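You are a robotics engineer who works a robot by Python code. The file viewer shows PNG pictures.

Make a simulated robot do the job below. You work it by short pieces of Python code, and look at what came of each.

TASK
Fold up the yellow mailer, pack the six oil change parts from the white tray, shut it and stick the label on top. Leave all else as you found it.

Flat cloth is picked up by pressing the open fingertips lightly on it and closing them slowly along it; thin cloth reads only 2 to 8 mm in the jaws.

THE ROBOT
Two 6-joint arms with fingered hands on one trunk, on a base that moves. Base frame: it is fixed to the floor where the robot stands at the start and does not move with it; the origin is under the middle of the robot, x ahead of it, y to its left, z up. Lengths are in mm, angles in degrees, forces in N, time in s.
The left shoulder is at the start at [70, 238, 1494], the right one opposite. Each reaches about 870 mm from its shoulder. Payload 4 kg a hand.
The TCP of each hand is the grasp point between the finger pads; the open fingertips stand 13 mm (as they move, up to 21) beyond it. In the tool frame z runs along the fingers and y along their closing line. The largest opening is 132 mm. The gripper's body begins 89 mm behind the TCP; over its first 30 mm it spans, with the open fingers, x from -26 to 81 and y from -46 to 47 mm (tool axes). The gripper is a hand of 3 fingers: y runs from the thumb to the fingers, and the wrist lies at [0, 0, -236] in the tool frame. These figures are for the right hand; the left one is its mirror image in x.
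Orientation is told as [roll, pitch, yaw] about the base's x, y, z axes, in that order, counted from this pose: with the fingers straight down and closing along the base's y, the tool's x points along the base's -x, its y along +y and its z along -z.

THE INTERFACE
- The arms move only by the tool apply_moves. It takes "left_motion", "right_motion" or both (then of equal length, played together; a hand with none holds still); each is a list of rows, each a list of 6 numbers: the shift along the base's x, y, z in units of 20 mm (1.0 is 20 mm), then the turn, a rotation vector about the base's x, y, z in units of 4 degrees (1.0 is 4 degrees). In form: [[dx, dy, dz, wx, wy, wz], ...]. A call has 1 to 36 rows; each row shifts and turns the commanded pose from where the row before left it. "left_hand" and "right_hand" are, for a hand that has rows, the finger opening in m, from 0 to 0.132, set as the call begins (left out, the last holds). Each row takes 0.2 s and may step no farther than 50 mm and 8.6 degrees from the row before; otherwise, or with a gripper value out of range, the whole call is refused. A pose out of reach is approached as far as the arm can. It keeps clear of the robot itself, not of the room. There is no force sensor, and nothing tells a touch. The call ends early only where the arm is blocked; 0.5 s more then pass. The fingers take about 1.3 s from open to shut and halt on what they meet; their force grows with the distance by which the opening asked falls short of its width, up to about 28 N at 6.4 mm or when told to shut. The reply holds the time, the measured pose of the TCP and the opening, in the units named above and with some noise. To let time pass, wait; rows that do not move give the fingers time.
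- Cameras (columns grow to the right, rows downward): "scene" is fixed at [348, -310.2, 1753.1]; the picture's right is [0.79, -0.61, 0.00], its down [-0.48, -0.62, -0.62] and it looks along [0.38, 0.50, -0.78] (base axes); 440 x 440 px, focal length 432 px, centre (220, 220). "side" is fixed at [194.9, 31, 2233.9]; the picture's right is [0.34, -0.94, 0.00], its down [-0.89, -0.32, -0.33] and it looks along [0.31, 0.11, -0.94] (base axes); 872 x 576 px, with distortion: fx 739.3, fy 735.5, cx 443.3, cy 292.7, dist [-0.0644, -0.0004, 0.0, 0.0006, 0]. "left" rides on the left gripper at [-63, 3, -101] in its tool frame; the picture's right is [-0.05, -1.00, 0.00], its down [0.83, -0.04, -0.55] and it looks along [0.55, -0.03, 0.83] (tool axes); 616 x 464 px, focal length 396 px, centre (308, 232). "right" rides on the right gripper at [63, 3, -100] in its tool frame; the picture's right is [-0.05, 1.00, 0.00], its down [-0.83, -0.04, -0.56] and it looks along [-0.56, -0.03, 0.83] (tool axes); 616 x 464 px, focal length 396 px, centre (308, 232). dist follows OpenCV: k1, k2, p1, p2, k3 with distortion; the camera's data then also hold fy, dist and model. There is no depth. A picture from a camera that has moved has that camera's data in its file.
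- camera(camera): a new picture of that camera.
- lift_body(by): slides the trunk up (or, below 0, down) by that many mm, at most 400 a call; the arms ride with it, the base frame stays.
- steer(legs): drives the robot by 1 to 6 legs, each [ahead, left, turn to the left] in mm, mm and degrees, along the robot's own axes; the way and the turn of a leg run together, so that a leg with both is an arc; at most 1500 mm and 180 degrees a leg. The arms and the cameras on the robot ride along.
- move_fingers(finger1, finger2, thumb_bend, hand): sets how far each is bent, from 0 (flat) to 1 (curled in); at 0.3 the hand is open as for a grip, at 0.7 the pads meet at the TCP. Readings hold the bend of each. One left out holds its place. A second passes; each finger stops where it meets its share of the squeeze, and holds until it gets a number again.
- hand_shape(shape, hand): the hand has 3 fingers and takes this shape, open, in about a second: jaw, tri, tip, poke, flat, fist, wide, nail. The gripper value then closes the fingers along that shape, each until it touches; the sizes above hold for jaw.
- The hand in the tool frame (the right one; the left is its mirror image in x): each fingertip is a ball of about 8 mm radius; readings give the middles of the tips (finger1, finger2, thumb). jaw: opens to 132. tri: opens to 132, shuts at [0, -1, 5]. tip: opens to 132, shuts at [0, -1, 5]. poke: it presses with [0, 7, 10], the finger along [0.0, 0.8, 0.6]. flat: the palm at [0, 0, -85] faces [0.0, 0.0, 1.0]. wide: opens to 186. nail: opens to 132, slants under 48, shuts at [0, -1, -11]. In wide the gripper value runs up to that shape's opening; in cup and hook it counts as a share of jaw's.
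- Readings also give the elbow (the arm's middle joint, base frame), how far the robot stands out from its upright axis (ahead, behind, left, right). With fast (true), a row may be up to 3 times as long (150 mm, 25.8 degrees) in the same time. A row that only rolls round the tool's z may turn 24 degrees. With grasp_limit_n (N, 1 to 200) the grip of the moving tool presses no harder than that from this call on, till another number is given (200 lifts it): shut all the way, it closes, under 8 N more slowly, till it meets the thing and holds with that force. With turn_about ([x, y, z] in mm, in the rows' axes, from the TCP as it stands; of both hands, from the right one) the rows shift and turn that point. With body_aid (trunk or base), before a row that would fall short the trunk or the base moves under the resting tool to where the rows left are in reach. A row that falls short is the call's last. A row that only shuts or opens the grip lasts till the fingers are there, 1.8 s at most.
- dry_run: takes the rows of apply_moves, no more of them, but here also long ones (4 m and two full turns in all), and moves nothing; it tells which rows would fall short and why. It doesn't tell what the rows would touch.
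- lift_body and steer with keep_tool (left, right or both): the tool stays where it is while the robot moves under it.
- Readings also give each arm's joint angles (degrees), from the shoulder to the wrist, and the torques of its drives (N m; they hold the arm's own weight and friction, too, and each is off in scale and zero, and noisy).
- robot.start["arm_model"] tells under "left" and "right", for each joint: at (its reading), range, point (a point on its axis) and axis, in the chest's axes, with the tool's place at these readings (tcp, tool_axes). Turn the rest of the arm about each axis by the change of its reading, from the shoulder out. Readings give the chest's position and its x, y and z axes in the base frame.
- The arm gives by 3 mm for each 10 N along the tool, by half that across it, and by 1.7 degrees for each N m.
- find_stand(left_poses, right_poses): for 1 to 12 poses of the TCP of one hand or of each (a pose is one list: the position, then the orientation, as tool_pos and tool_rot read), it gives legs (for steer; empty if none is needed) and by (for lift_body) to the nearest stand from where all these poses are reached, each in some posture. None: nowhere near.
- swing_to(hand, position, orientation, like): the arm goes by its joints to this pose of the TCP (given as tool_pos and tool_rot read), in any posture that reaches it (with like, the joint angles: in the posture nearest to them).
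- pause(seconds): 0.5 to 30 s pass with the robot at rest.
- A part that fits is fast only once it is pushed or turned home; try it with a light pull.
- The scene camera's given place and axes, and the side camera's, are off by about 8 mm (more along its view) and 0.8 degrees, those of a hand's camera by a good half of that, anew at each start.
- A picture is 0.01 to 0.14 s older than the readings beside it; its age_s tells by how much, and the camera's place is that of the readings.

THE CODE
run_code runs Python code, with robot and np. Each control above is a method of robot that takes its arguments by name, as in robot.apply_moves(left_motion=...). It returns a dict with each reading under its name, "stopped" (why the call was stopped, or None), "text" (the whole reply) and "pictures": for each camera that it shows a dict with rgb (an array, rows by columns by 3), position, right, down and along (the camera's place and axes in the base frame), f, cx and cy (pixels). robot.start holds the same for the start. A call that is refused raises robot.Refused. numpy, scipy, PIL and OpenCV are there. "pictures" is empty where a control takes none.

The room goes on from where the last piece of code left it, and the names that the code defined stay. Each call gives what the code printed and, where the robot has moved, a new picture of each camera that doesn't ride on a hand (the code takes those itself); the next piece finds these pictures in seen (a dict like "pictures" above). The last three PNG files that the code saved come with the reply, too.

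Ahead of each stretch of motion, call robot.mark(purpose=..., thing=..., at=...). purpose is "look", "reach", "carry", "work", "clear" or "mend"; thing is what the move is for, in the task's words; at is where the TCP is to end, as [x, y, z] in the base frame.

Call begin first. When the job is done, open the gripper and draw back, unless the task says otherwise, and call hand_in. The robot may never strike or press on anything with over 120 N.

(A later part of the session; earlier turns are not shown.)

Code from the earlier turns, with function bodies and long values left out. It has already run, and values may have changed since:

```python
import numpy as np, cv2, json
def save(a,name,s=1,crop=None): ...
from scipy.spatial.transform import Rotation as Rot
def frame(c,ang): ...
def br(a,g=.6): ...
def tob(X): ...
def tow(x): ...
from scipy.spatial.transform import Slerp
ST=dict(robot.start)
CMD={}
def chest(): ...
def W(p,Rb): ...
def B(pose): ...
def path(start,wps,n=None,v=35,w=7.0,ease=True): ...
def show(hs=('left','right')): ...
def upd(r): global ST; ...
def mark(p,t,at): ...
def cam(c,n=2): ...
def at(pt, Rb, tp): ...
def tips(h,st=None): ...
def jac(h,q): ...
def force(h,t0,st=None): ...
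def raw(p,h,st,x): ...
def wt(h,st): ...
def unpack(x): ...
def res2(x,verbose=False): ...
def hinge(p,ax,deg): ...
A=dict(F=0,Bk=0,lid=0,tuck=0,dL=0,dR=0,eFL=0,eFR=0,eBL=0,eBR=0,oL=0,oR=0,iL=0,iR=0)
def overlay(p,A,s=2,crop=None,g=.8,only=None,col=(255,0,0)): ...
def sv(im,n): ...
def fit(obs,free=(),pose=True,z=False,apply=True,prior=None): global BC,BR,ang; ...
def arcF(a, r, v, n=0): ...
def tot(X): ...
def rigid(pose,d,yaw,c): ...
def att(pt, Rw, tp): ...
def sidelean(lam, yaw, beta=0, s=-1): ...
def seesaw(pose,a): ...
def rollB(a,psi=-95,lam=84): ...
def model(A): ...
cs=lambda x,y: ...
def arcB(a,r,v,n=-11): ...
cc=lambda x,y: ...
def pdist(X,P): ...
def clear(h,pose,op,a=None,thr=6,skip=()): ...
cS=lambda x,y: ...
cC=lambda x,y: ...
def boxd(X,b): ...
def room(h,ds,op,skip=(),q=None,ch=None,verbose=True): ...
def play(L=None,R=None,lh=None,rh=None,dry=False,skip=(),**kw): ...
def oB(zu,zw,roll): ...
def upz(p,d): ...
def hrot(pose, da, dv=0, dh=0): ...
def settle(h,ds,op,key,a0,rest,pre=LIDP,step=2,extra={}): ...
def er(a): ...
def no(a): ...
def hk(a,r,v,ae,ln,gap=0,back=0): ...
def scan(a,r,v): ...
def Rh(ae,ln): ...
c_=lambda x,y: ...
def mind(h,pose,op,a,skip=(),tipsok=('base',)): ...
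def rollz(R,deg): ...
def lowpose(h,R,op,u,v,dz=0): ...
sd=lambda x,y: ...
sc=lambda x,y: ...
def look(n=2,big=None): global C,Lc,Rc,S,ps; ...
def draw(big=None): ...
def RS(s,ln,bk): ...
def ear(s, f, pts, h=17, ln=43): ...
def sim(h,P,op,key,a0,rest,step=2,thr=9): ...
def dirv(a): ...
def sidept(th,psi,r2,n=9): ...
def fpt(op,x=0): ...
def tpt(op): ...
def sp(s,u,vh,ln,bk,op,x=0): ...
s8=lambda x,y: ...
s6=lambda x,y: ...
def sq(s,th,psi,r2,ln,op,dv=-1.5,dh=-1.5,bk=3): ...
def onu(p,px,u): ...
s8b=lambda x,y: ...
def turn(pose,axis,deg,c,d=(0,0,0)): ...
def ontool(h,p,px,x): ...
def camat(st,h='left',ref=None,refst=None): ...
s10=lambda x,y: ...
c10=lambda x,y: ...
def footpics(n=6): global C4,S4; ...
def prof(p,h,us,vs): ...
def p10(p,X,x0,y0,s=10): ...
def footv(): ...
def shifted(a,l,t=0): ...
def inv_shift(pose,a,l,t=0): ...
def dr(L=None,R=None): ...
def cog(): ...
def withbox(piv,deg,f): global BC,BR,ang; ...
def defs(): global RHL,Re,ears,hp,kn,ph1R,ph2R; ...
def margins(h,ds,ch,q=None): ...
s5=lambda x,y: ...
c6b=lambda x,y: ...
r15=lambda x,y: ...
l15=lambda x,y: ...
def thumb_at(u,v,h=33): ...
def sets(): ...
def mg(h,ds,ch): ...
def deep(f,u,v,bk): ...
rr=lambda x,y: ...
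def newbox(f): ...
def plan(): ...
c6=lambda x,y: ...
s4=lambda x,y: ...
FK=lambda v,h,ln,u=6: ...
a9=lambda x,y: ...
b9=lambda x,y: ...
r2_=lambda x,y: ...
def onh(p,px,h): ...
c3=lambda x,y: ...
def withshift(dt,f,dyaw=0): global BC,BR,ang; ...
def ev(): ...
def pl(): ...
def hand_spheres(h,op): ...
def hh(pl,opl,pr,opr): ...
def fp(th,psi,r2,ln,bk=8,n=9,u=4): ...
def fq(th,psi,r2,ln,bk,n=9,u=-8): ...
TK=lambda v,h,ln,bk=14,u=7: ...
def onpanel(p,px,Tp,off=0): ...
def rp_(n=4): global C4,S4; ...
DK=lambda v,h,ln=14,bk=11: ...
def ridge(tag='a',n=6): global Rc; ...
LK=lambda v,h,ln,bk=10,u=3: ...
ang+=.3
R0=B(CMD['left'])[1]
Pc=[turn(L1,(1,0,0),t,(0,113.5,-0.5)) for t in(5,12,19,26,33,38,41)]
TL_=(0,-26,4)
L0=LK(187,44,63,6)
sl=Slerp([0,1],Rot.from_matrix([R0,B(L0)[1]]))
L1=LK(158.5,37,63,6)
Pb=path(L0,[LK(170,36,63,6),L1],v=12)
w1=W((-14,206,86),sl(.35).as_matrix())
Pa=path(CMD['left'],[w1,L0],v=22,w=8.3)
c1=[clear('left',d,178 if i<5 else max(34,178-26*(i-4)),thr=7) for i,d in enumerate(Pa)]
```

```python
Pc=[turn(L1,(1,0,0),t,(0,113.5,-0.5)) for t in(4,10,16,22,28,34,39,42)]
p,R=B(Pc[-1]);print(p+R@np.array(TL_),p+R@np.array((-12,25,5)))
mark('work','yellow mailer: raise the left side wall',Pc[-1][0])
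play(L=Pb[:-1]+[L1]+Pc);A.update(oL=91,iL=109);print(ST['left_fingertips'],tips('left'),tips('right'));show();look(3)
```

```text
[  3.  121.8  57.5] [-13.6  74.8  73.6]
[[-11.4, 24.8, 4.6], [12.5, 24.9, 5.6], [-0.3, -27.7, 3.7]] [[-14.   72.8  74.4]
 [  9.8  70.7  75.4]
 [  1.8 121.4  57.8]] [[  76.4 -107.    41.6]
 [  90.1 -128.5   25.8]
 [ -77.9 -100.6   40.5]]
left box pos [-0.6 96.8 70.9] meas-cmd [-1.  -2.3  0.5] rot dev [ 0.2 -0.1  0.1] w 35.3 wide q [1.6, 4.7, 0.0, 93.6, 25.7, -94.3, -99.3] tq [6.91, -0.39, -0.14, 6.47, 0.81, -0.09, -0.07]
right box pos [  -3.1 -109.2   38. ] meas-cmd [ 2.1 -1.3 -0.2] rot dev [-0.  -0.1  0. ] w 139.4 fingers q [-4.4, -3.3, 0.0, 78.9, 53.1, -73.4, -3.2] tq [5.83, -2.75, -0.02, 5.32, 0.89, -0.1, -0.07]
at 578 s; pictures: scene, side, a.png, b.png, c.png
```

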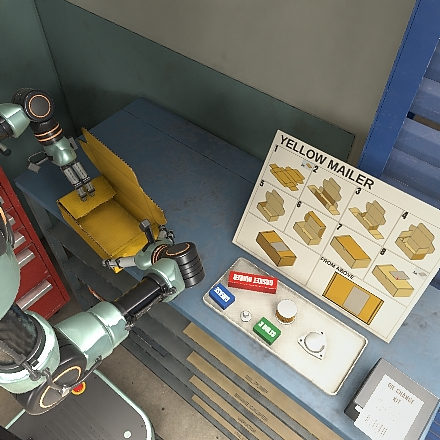

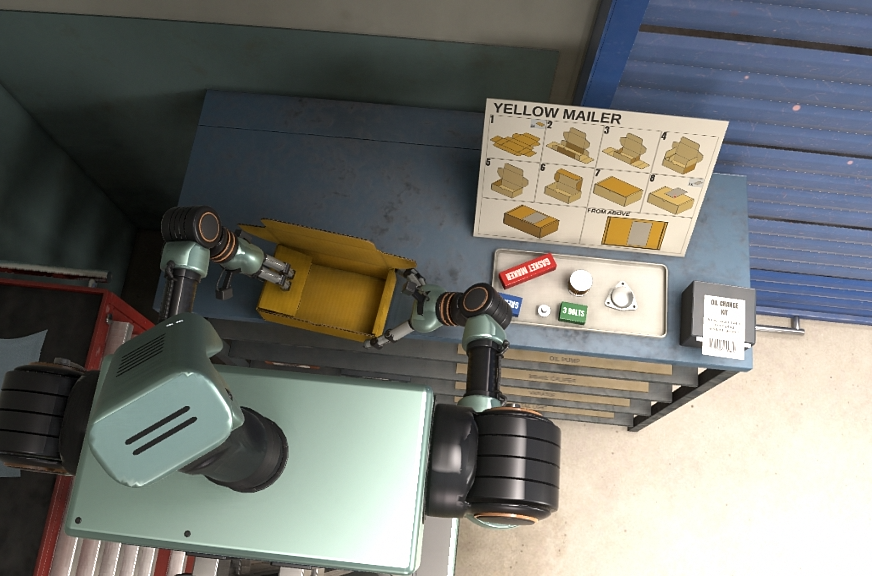

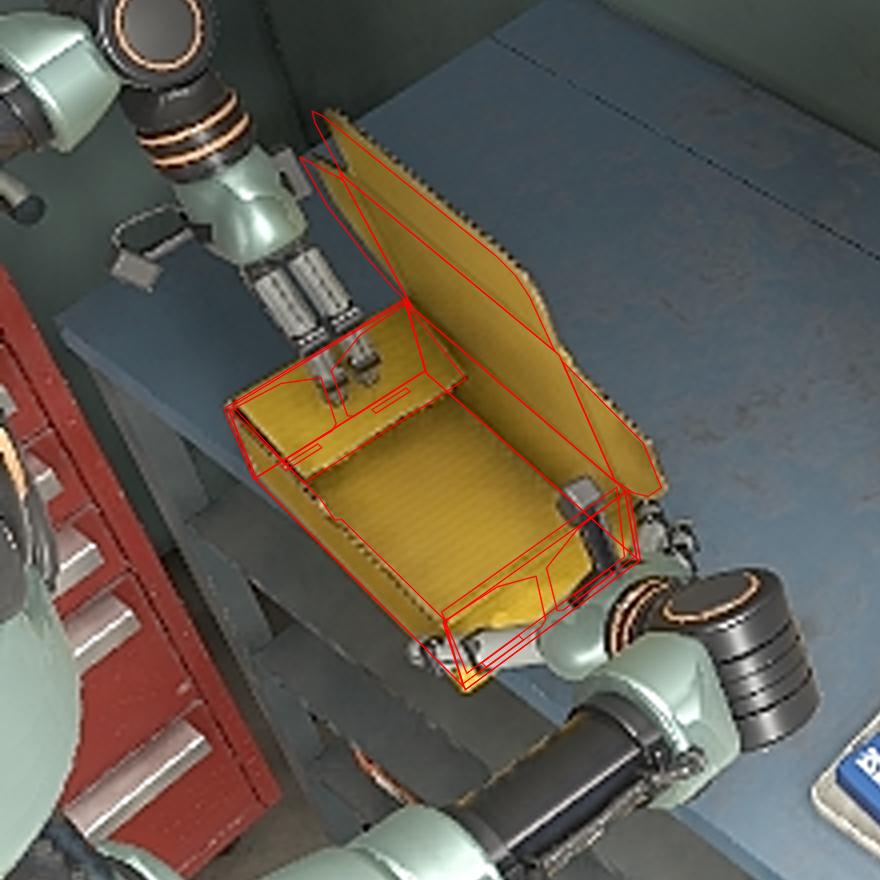

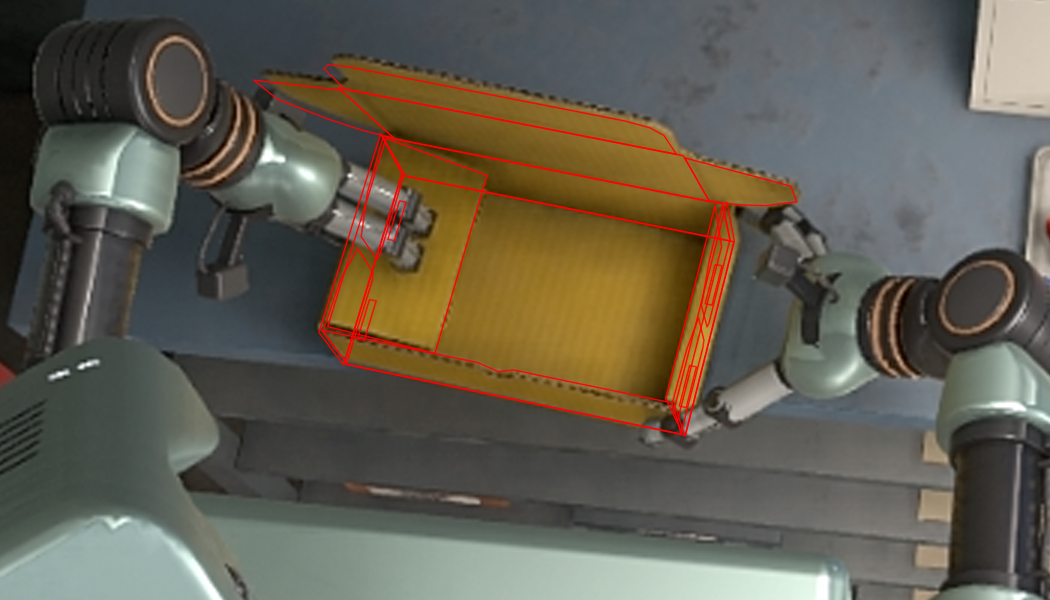

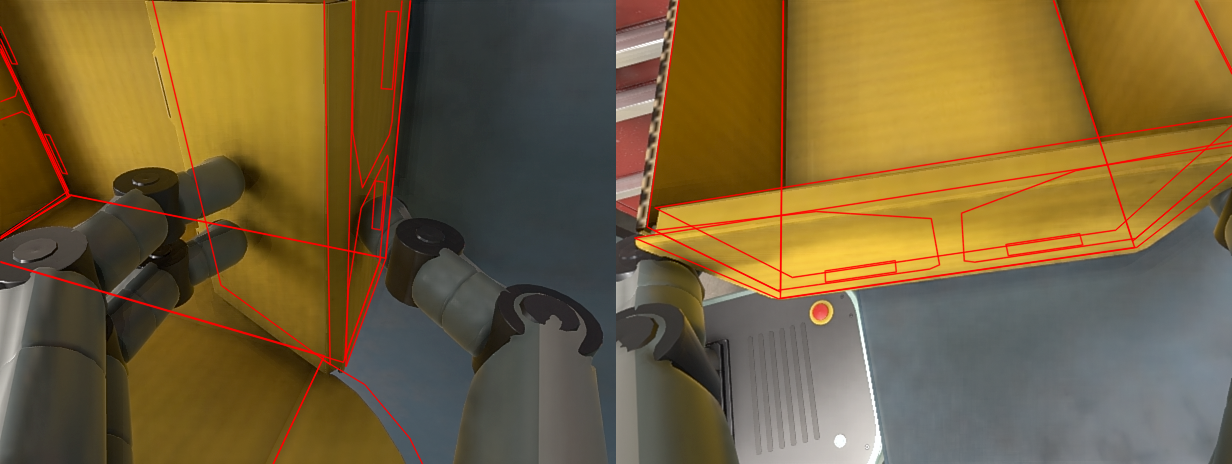

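```python
Lc=cam('left',8);save(br(Lc['rgb'],.6),'d.png',5,(0,0,130,230))
TL_=(0,-27.5,3.8)
wp=[LK(121.5,45,17,8),LK(122.5,28,13,8),LK(128,10.5,11,7)]
for d in wp:
    p,R=B(d);print(p,(p+R@np.array((-12,25,5))).round(),(p+R@np.array((12,25,5))).round(),margins('left',[d],chest()))
mark('work','yellow mailer: fold the left inner wall down',wp[-1][0])
play(L=path(CMD['left'],wp,v=10));A.update(oL=89,iL=155);print(ST['left_fingertips'],tips('left'),tips('right'));show();look(3)
import shutil;shutil.copy('d.png','b.png')
```

```text
[ 1.4 96.3 56.5] [-11.  71.  57.] [13. 71. 61.] [np.float64(11.9)]
[ 1.6 96.5 37.7] [-10.  71.  37.] [13. 71. 40.] [np.float64(9.2)]
[  1.9 101.7  19.4] [-10.  76.  18.] [14. 76. 21.] [np.float64(8.7)]
[[-11.4, 24.8, 4.6], [12.5, 24.9, 5.6], [-0.2, -25.5, 4.1]] [[-10.   76.2  17.8]
 [ 13.8  75.8  19.8]
 [  2.3 125.6  10. ]] [[  75.6 -106.3   42. ]
 [  89.3 -127.9   26.2]
 [ -78.7  -99.7   40.7]]
left box pos [  1.4 101.4  18.9] meas-cmd [-0.5 -0.3 -0.4] rot dev [-0.2  0.  -0.2] w 33.5 wide q [-1.3, -1.0, 0.0, 89.3, 11.0, -82.4, -98.5] tq [6.59, 0.5, -0.15, 5.93, 0.06, 0.06, -0.05]
right box pos [  -3.9 -108.4   38.3] meas-cmd [ 1.3 -0.5  0.1] rot dev [-0.1 -0.1 -0.1] w 139.2 fingers q [-4.4, -3.4, 0.0, 78.8, 53.0, -73.3, -3.3] tq [6.02, -2.33, -0.15, 5.32, 0.56, -0.02, -0.02]
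at 580 s; pictures: scene, side, a.png, c.png, b.png
```

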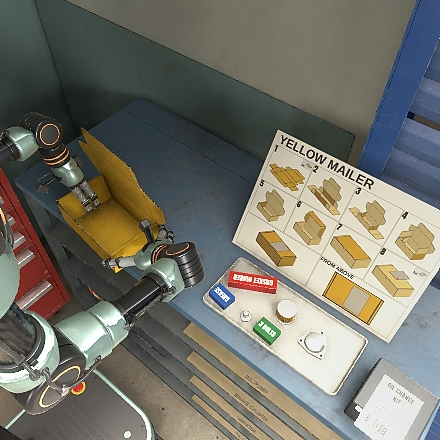

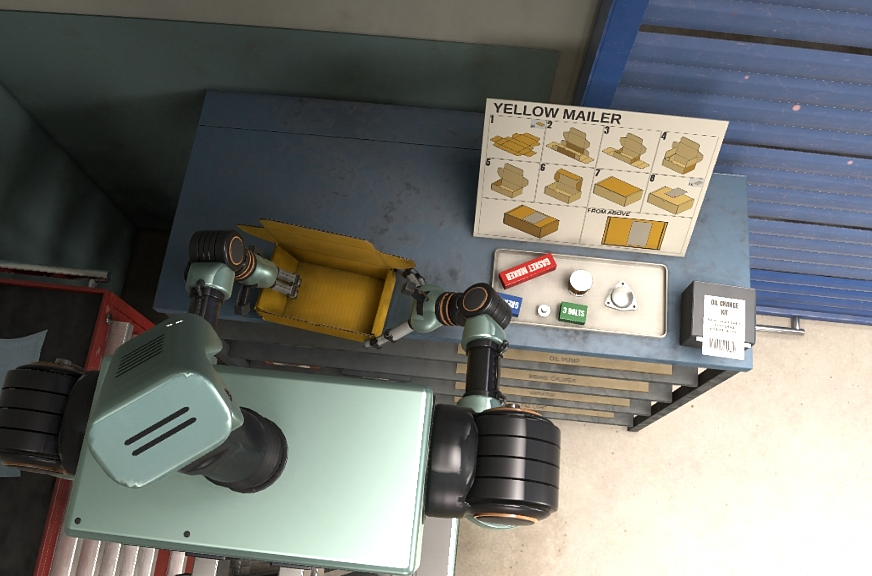

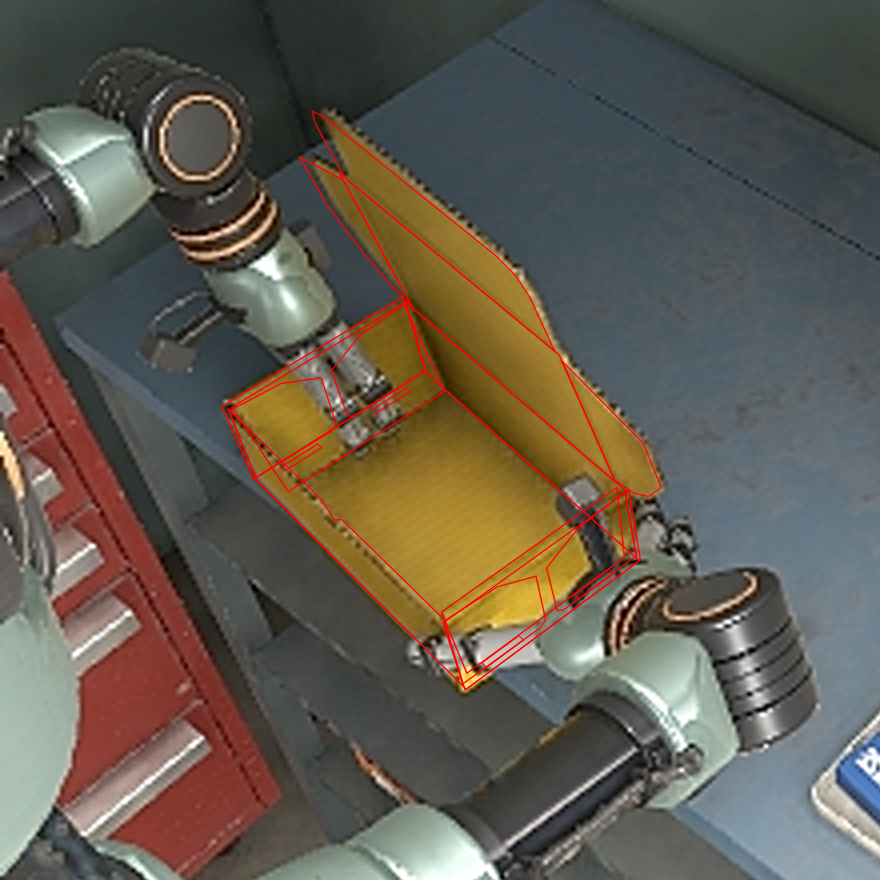

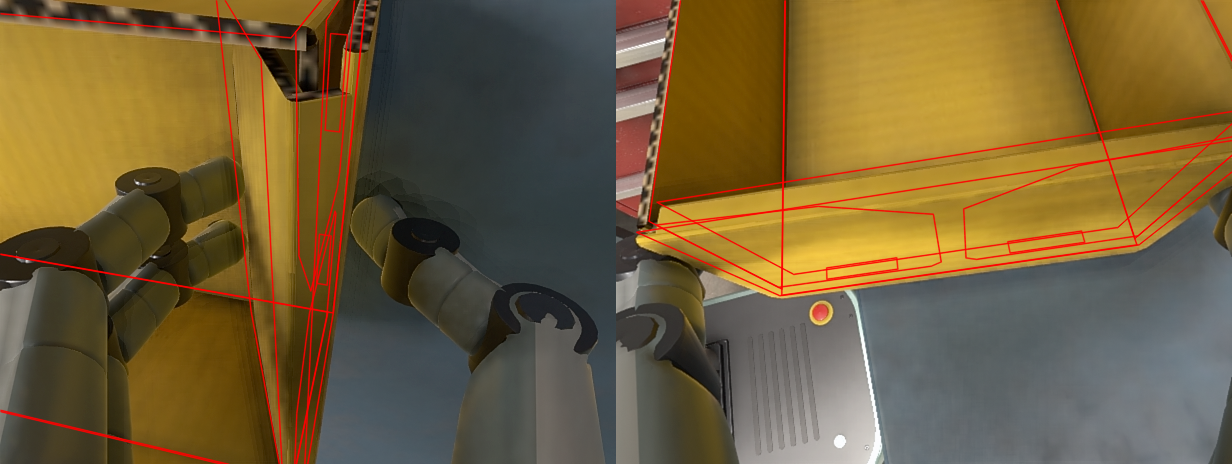

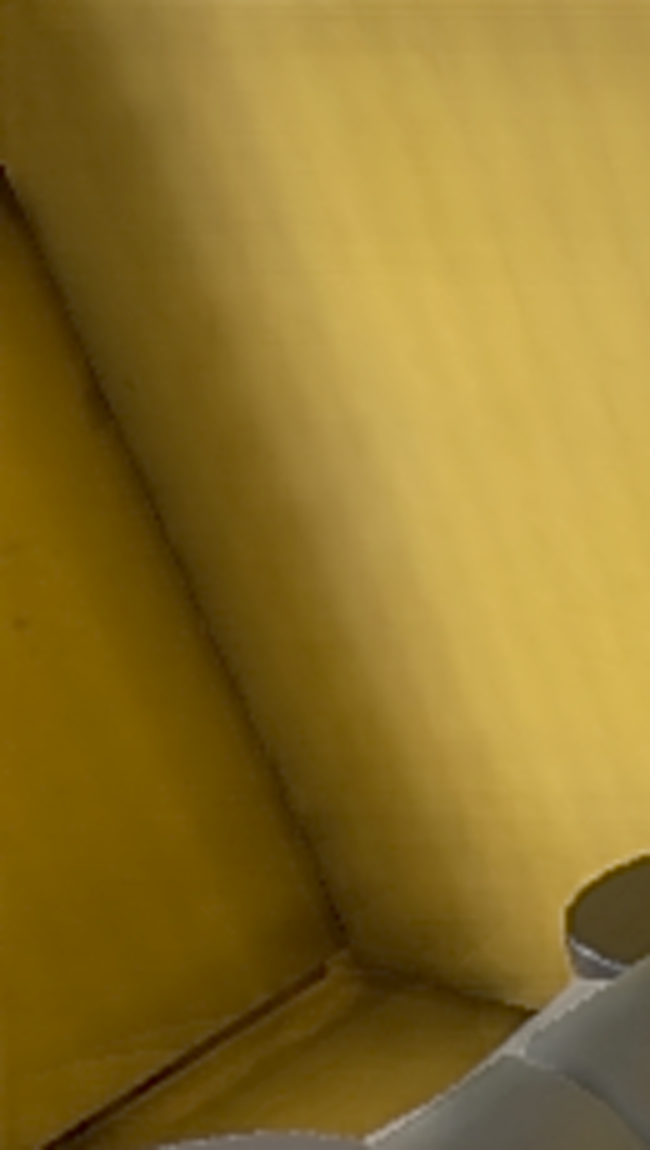

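```python
tl0=np.array(ST['left_joint torques'])
g0=turn(CMD['left'],(1,0,0),0,(0,0,0),(0,3,1.5))
mark('work','yellow mailer: press the left inner wall against the ears',g0[0])
play(L=[g0],lh=0,grasp_limit_n=200);play(L=[g0]*3)
A.update(iL=180);print(ST['left_fingertips'],ST['left_width'],tips('left'),tips('right'));show();look(3)
def ridgeL(tag='a',n=4):
    global Lc
    Lc=cam('left',n);save(br(Lc['rgb'],1.0),tag+'.png',6,(250,10,420,140));print('cam',tob(Lc['position']))
ridgeL('b')
```

```text
[[-12.0, 8.2, 2.6], [11.6, 9.1, 2.3], [0.1, -11.5, 1.8]] 15.0 [[-10.2  98.3  18.1]
 [ 13.1  97.4  21.5]
 [  2.3 117.8  16.8]] [[  75.2 -107.3   41.3]
 [  89.  -128.8   25.4]
 [ -79.1 -101.4   40.2]]
left box pos [  1.6 106.8  20.6] meas-cmd [-0.3  2.1 -0.2] rot dev [ 0.3 -0.1 -0.3] w 15.0 wide q [-1.3, -0.5, 0.0, 89.7, 10.9, -82.8, -98.4] tq [6.31, -3.66, -0.12, 6.61, 1.58, -0.28, -0.01]
right box pos [  -4.3 -109.7   37.7] meas-cmd [ 1.  -1.8 -0.5] rot dev [-0.  -0.   0.2] w 139.6 fingers q [-4.4, -3.1, 0.0, 78.9, 53.3, -73.5, -3.2] tq [6.11, -4.95, -0.13, 5.07, 1.11, -0.03, -0.03]
cam [-77.2 125.2 115.4]
at 583 s; pictures: scene, side, a.png, c.png, b.png
```

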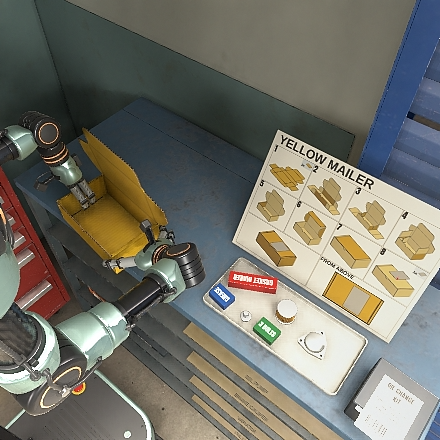

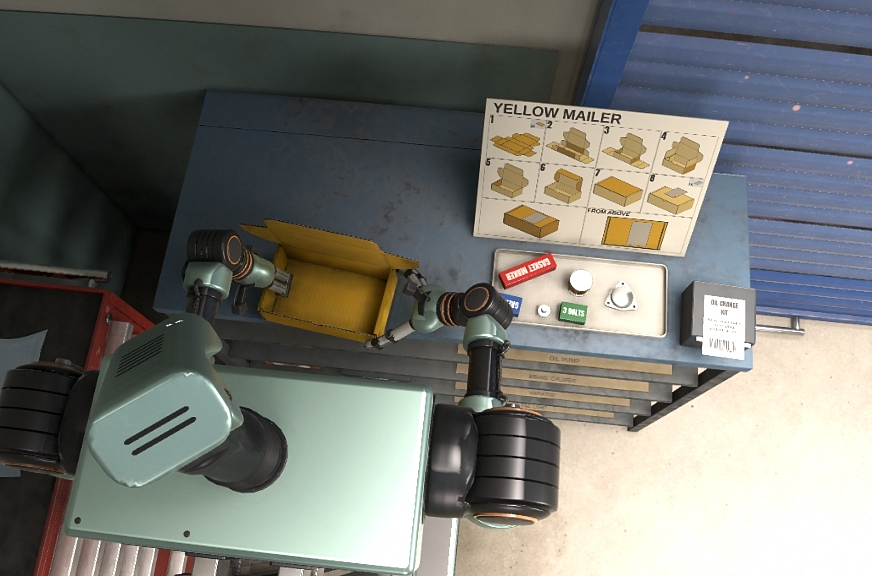

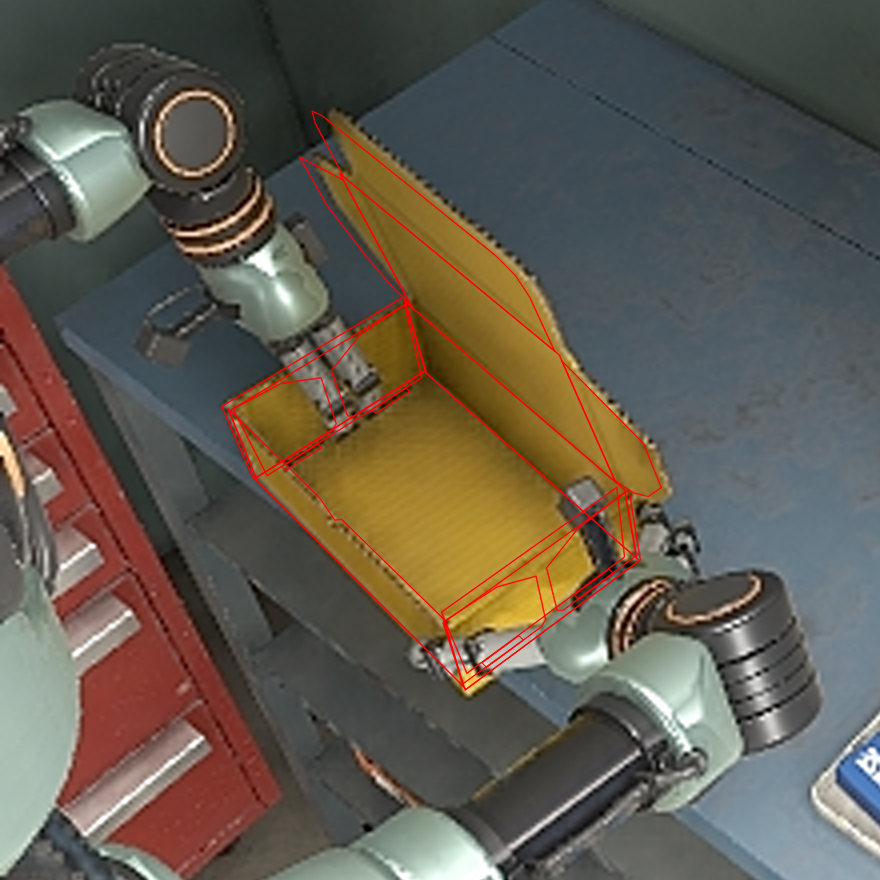

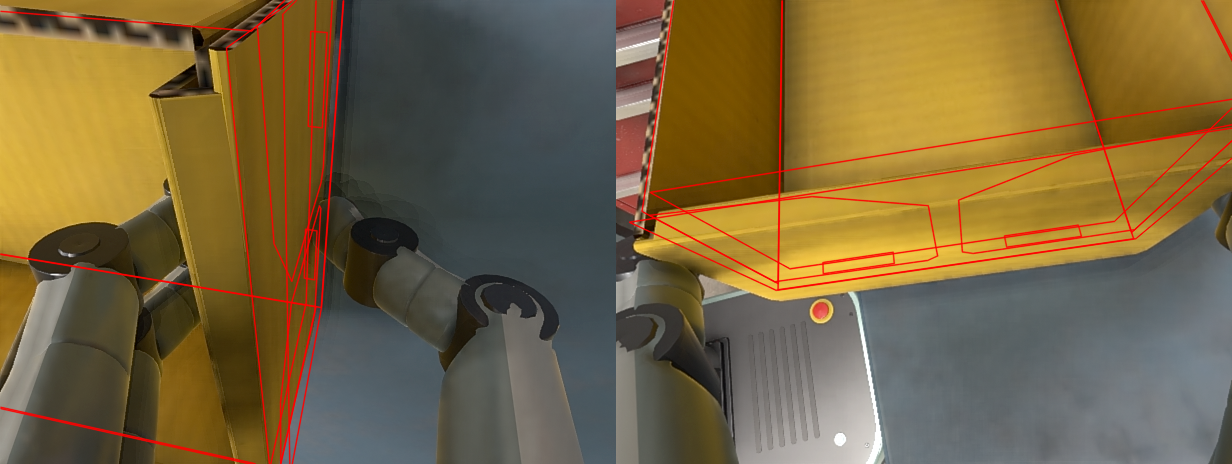

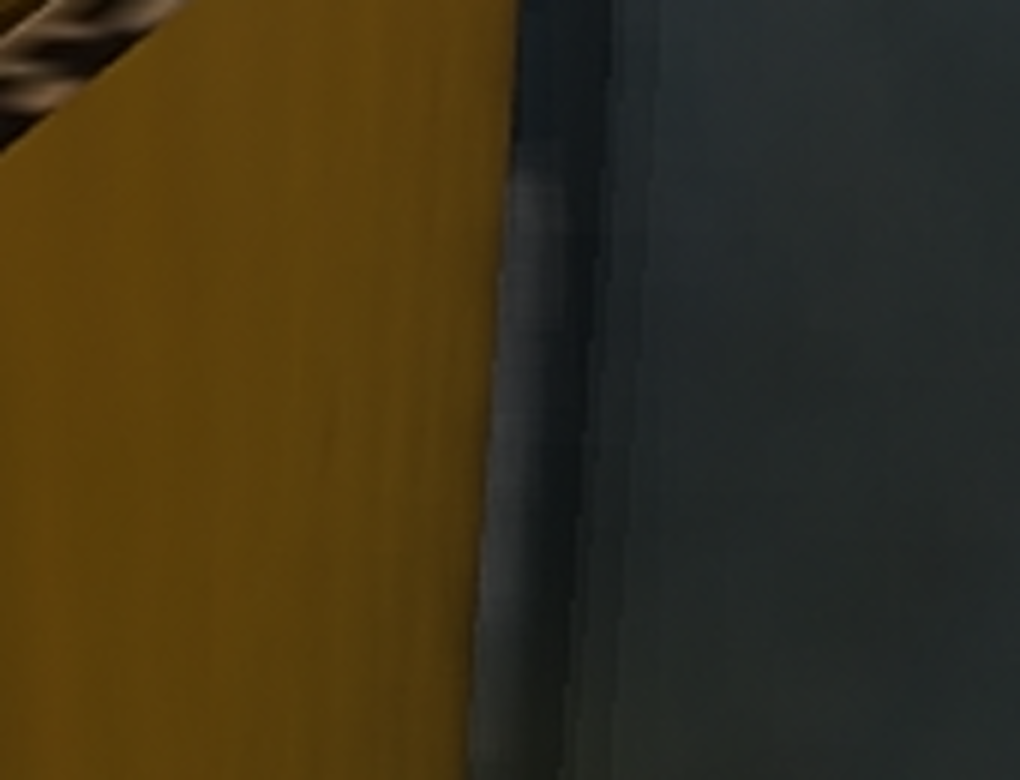

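```python
def ridgeL(tag='a',n=4):
    global Lc
    Lc=cam('left',n);save(br(Lc['rgb'],.8),tag+'.png',6,(120,10,290,140));print('cam',tob(Lc['position']))
ridgeL('b')
g1=turn(g0,(1,0,0),0,(0,0,0),(0,2.5,-20))
mark('work','yellow mailer: press the left tabs into their slots',g1[0])
play(L=path(CMD['left'],[g1],v=4));print(ST['left_fingertips'],ST['left_width'],tips('left'),force('left',tl0),tips('right'));show();ridgeL('a')
C4=cam('scene',5);save(br(C4['rgb'],.8),'c.png',10,(45,165,135,245))
```

```text
cam [-77.2 125.2 115.4]
[[-12.1, 10.8, 2.0], [12.2, 10.8, 3.5], [0.2, -9.5, 0.5]] 16.9 [[-10.8  96.8   9.3]
 [ 13.5  96.5  11. ]
 [  1.8 117.    8.6]] [-4.3  5.3 24.4] [[  75.1 -108.2   42.7]
 [  88.9 -129.7   26.9]
 [ -79.  -101.5   40.8]]
left box pos [  1.2 107.8  10.8] meas-cmd [-0.7  0.5 10. ] rot dev [ 0.1 -0.6 -0.1] w 16.9 wide q [-0.8, 0.0, 0.0, 87.1, 11.7, -80.3, -98.9] tq [0.2, -1.52, -0.1, -1.67, 0.31, 0.23, -0.06]
right box pos [  -4.4 -110.4   38.9] meas-cmd [ 0.9 -2.5  0.7] rot dev [ 0.1 -0.2  0.1] w 139.3 fingers q [-4.2, -3.2, 0.0, 78.6, 53.2, -73.4, -3.3] tq [5.18, -4.06, 0.0, 5.14, 0.91, -0.26, -0.03]
cam [-76.9 126.6 105.1]
at 584 s; pictures: scene, side, b.png, a.png, c.png
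```

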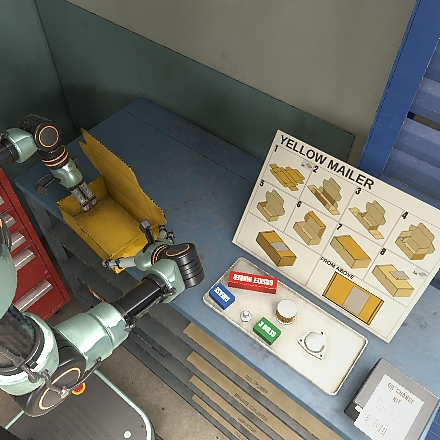

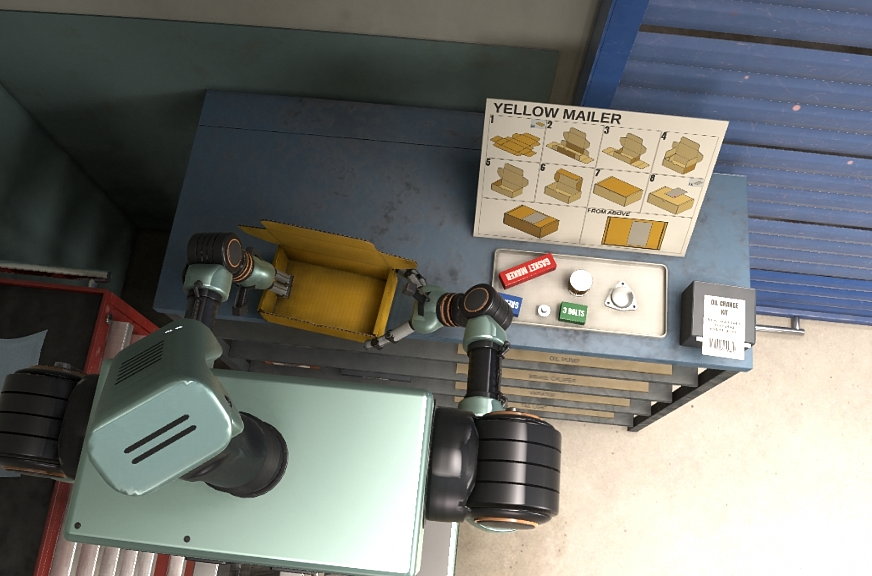

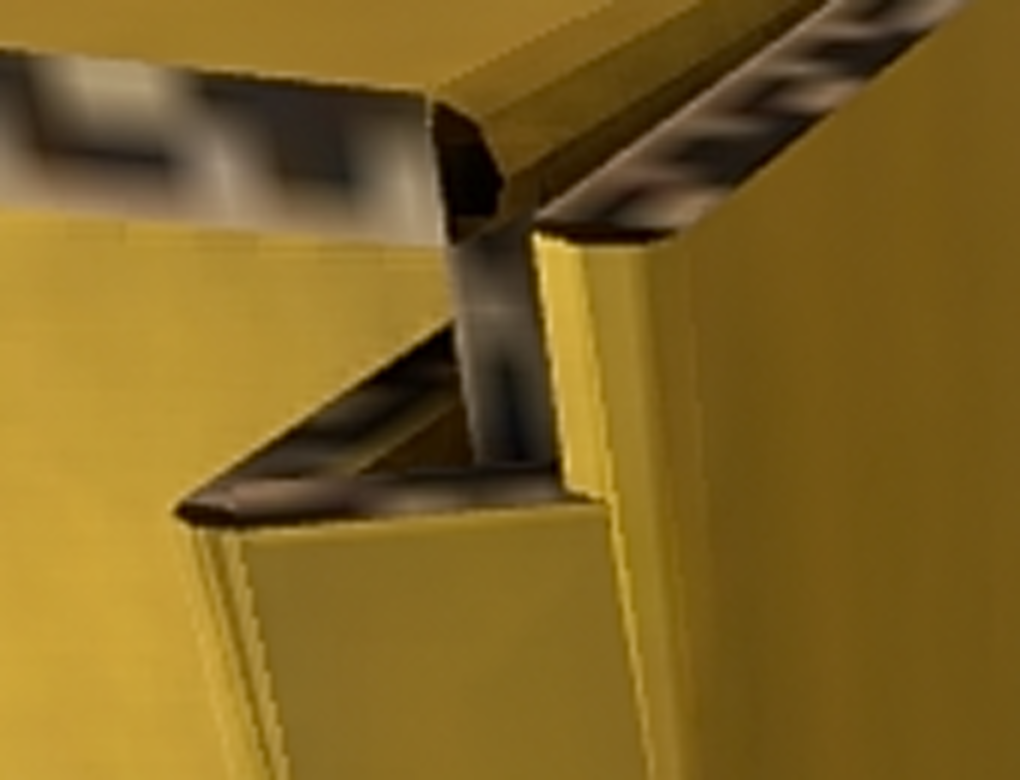

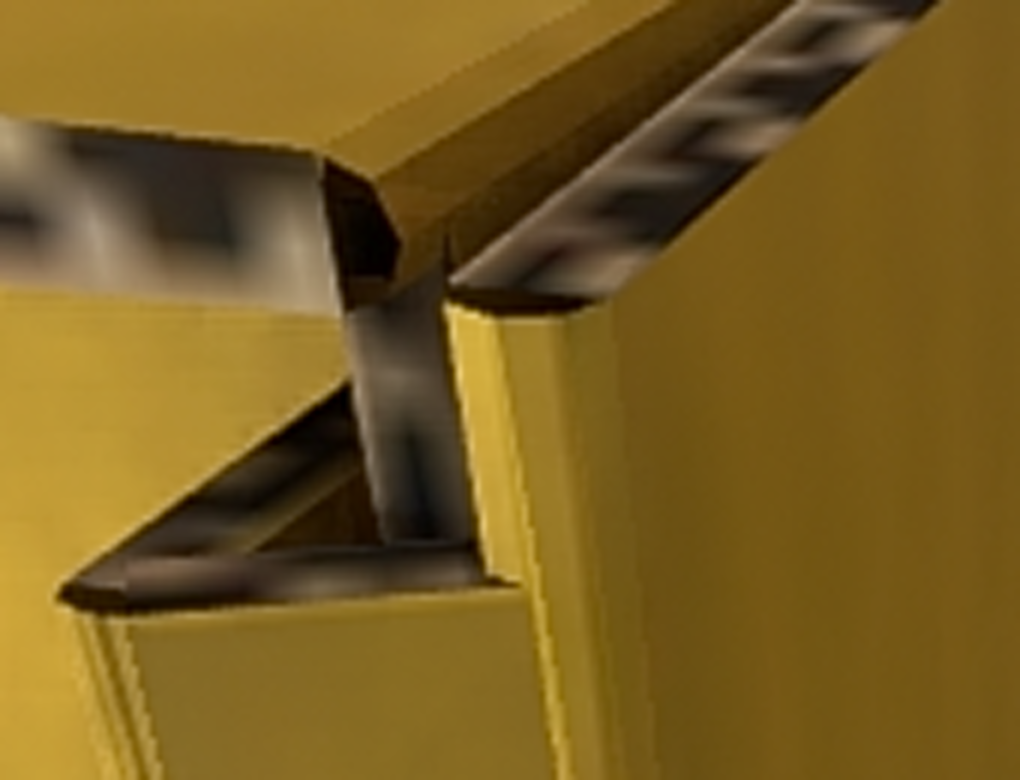

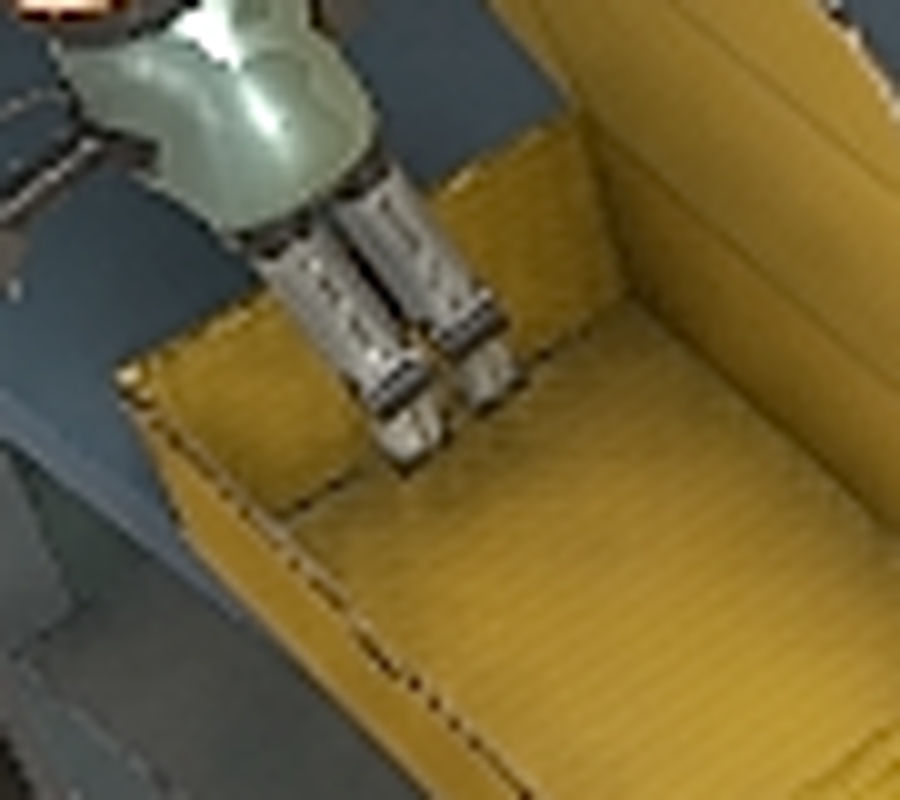

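```python
g2=turn(g1,(1,0,0),0,(0,0,0),(0,-1,12))
play(L=path(CMD['left'],[g2],n=3))
r=upd(robot.move_fingers(thumb_bend=0.62,hand='left'));print(ST['left_fingertips'],tips('left'),tips('right'));show()
ridgeL('b')
g3=turn(g2,(1,0,0),0,(0,0,0),(0,-5,0))
play(L=path(CMD['left'],[g3],n=7,ease=False));print(ST['left_fingertips'],tips('left'),tips('right'));show()
ridgeL('a')
C4=cam('scene',5);save(br(C4['rgb'],.8),'c.png',10,(45,165,135,245))
```

```text
[[-11.7, 10.8, 3.6], [11.0, 10.5, 4.4], [-0.1, -13.8, 0.3]] [[-11.2  95.5  10.9]
 [ 11.4  95.5  12.9]
 [  0.6 120.2  11.1]] [[  76.1 -107.4   42. ]
 [  89.9 -128.9   26.2]
 [ -78.2 -100.9   40.7]]
left box pos [  0.3 106.7  13.9] meas-cmd [-1.6  0.5  1.1] rot dev [ 0.4 -0.  -0.2] w 11.9 fingers q [-1.2, -0.4, 0.0, 88.3, 11.0, -81.5, -98.7] tq [5.71, -2.88, -0.09, 5.06, 1.3, -0.26, -0.02]
right box pos [  -3.4 -109.7   38.2] meas-cmd [ 1.9 -1.8  0. ] rot dev [-0.  -0.2  0.1] w 139.2 fingers q [-4.3, -3.2, 0.0, 78.9, 53.1, -73.4, -3.3] tq [5.7, -3.8, -0.14, 5.36, 1.06, -0.13, 0.01]
cam [-77.1 124.9 106.6]
[[-11.9, 11.8, 1.7], [12.1, 10.5, 3.4], [0.1, -18.6, 3.1]] [[-11.   89.4  12.8]
 [ 13.1  90.2  13.9]
 [  1.9 118.9   7.4]] [[  75.1 -107.    41. ]
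 [  88.8 -128.5   25.2]
 [ -79.3 -100.2   39.5]]
left box pos [  1.  101.2  13.8] meas-cmd [-1.  0.  1.] rot dev [ 0.3 -0.1 -0.2] w 17.3 fingers q [-1.2, -1.1, 0.0, 88.4, 10.3, -81.6, -98.6] tq [4.82, -4.08, -0.16, 4.28, 1.39, -0.13, 0.04]
right box pos [  -4.4 -109.1   37.1] meas-cmd [ 0.8 -1.2 -1.1] rot dev [ 0.1 -0.2 -0. ] w 139.2 fingers q [-4.4, -3.3, 0.0, 78.8, 53.1, -73.4, -3.3] tq [6.04, -3.56, -0.39, 4.95, 0.95, -0.07, -0.04]
cam [-77.6 120.  110.7]
at 589 s; pictures: scene, side, b.png, a.png, c.png
```

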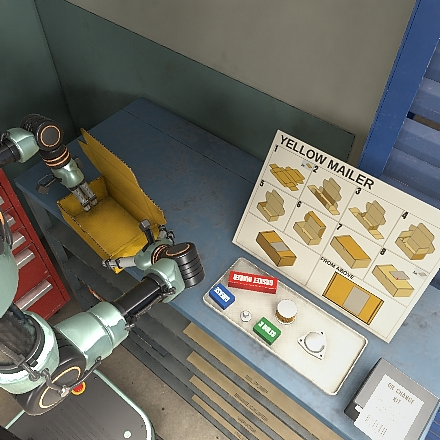

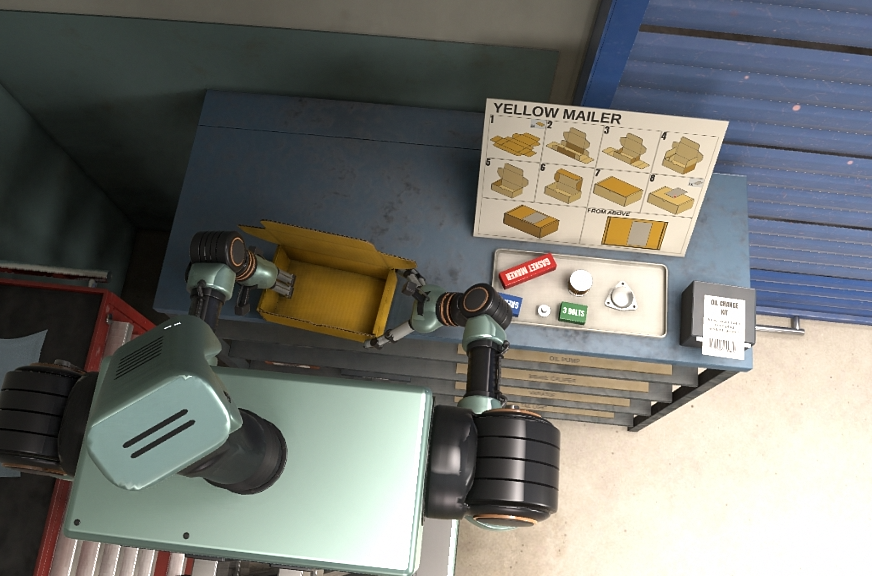

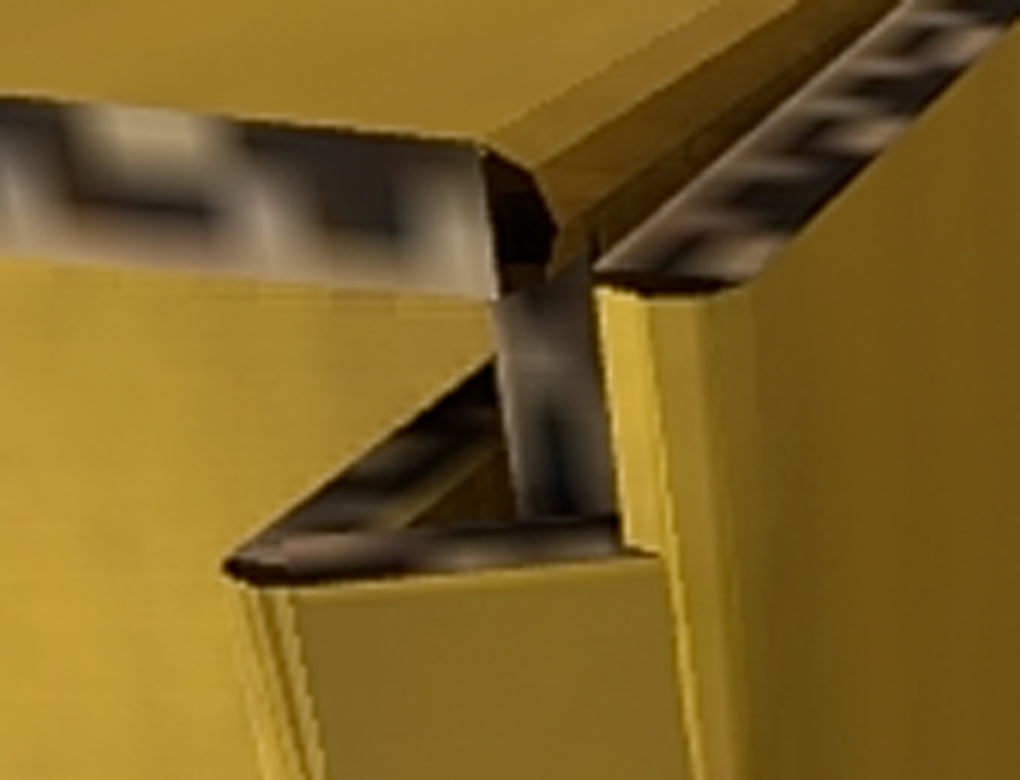

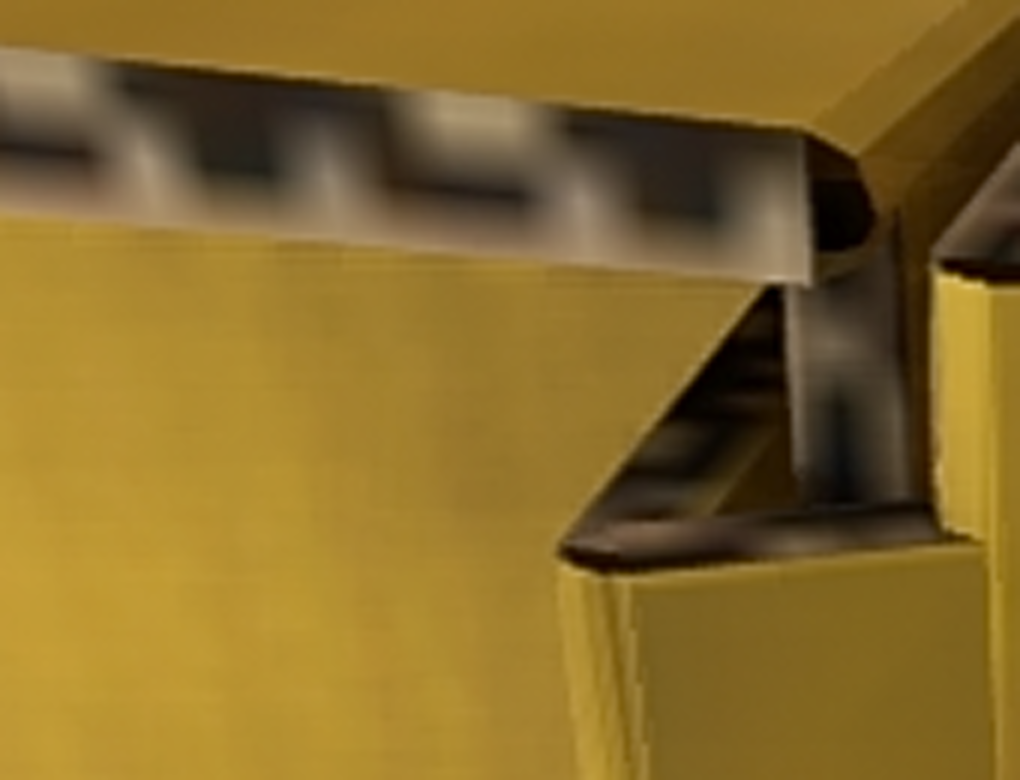

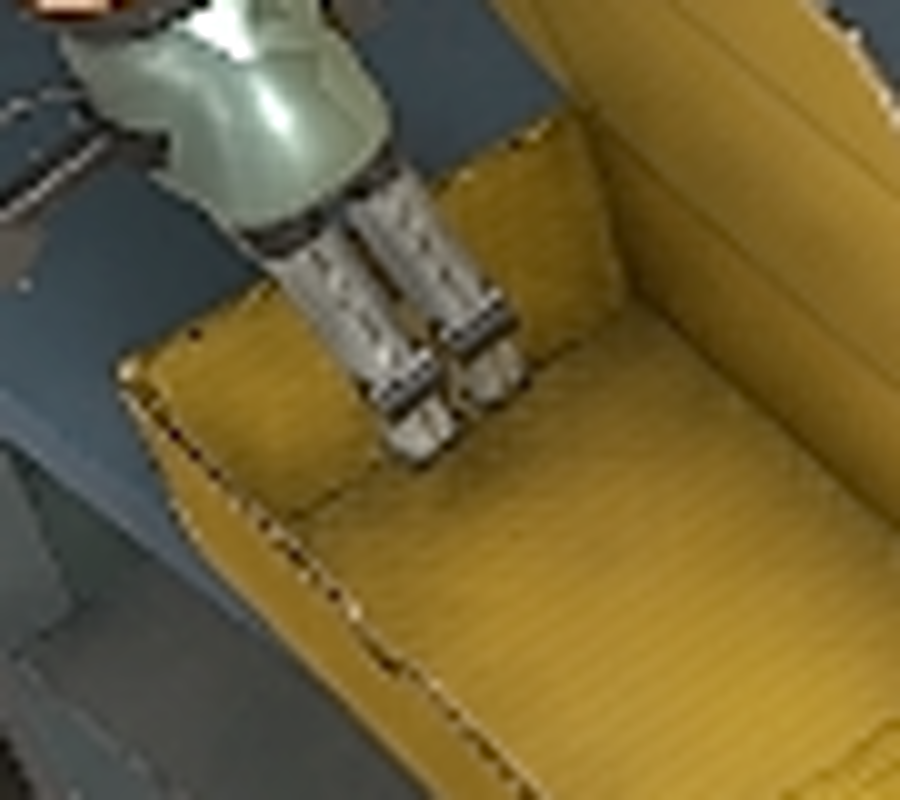

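```python
BC,BR=frame(tow((0,-2.5,0)),ang)
FM=np.array((0,11,3.));print(tips('left'))
FA=lambda v,h,ln,bk=7:at((1,v,h),RS(1,ln,bk),FM)
a1=FA(90,23,11);TH_=np.array((0,-56,4.))
arc=[FA(80,20,11),FA(68,29,13),FA(59,41,17),FA(58,56,22),FA(61,76,28),at((2,122.5,58),RS(1,35,7),TH_)]
for d in arc:
    p,R=B(d);f=p+R@FM;print(f.round(),'r',np.hypot(104-f[1],71-f[2]).round(),(p+R@TH_).round(),margins('left',[d],chest()))
mark('mend','left inner wall of the mailer',arc[-1][0])
play(L=[a1])
r=upd(robot.move_fingers(thumb_bend=0.43,hand='left'));print(ST['left_fingertips'],tips('left'))
look(2)
```

```text
[[-11.   91.9  12.8]
 [ 13.1  92.7  13.9]
 [  1.9 121.4   7.4]]
[ 1. 80. 20.] r 56.0 [  3. 146.   6.] [np.float64(6.5)]
[ 1. 68. 29.] r 55.0 [  3. 133.  13.] [np.float64(5.7)]
[ 1. 59. 41.] r 54.0 [  3. 123.  21.] [np.float64(6.8)]
[ 1. 58. 56.] r 48.0 [  4. 120.  30.] [np.float64(9.8)]
[ 1. 61. 76.] r 43.0 [  5. 120.  44.] [np.float64(14.1)]
[-3. 68. 97.] r 44.0 [  2. 122.  58.] [np.float64(19.5)]
[[-11.9, 11.8, 1.7], [12.1, 10.5, 3.0], [0.6, -55.0, 4.5]] [[-11.3  88.6  22.4]
 [ 12.7  89.5  23.8]
 [  3.4 153.6   8.5]]
at 590 s; pictures: scene, side, a.png, b.png, c.png
```

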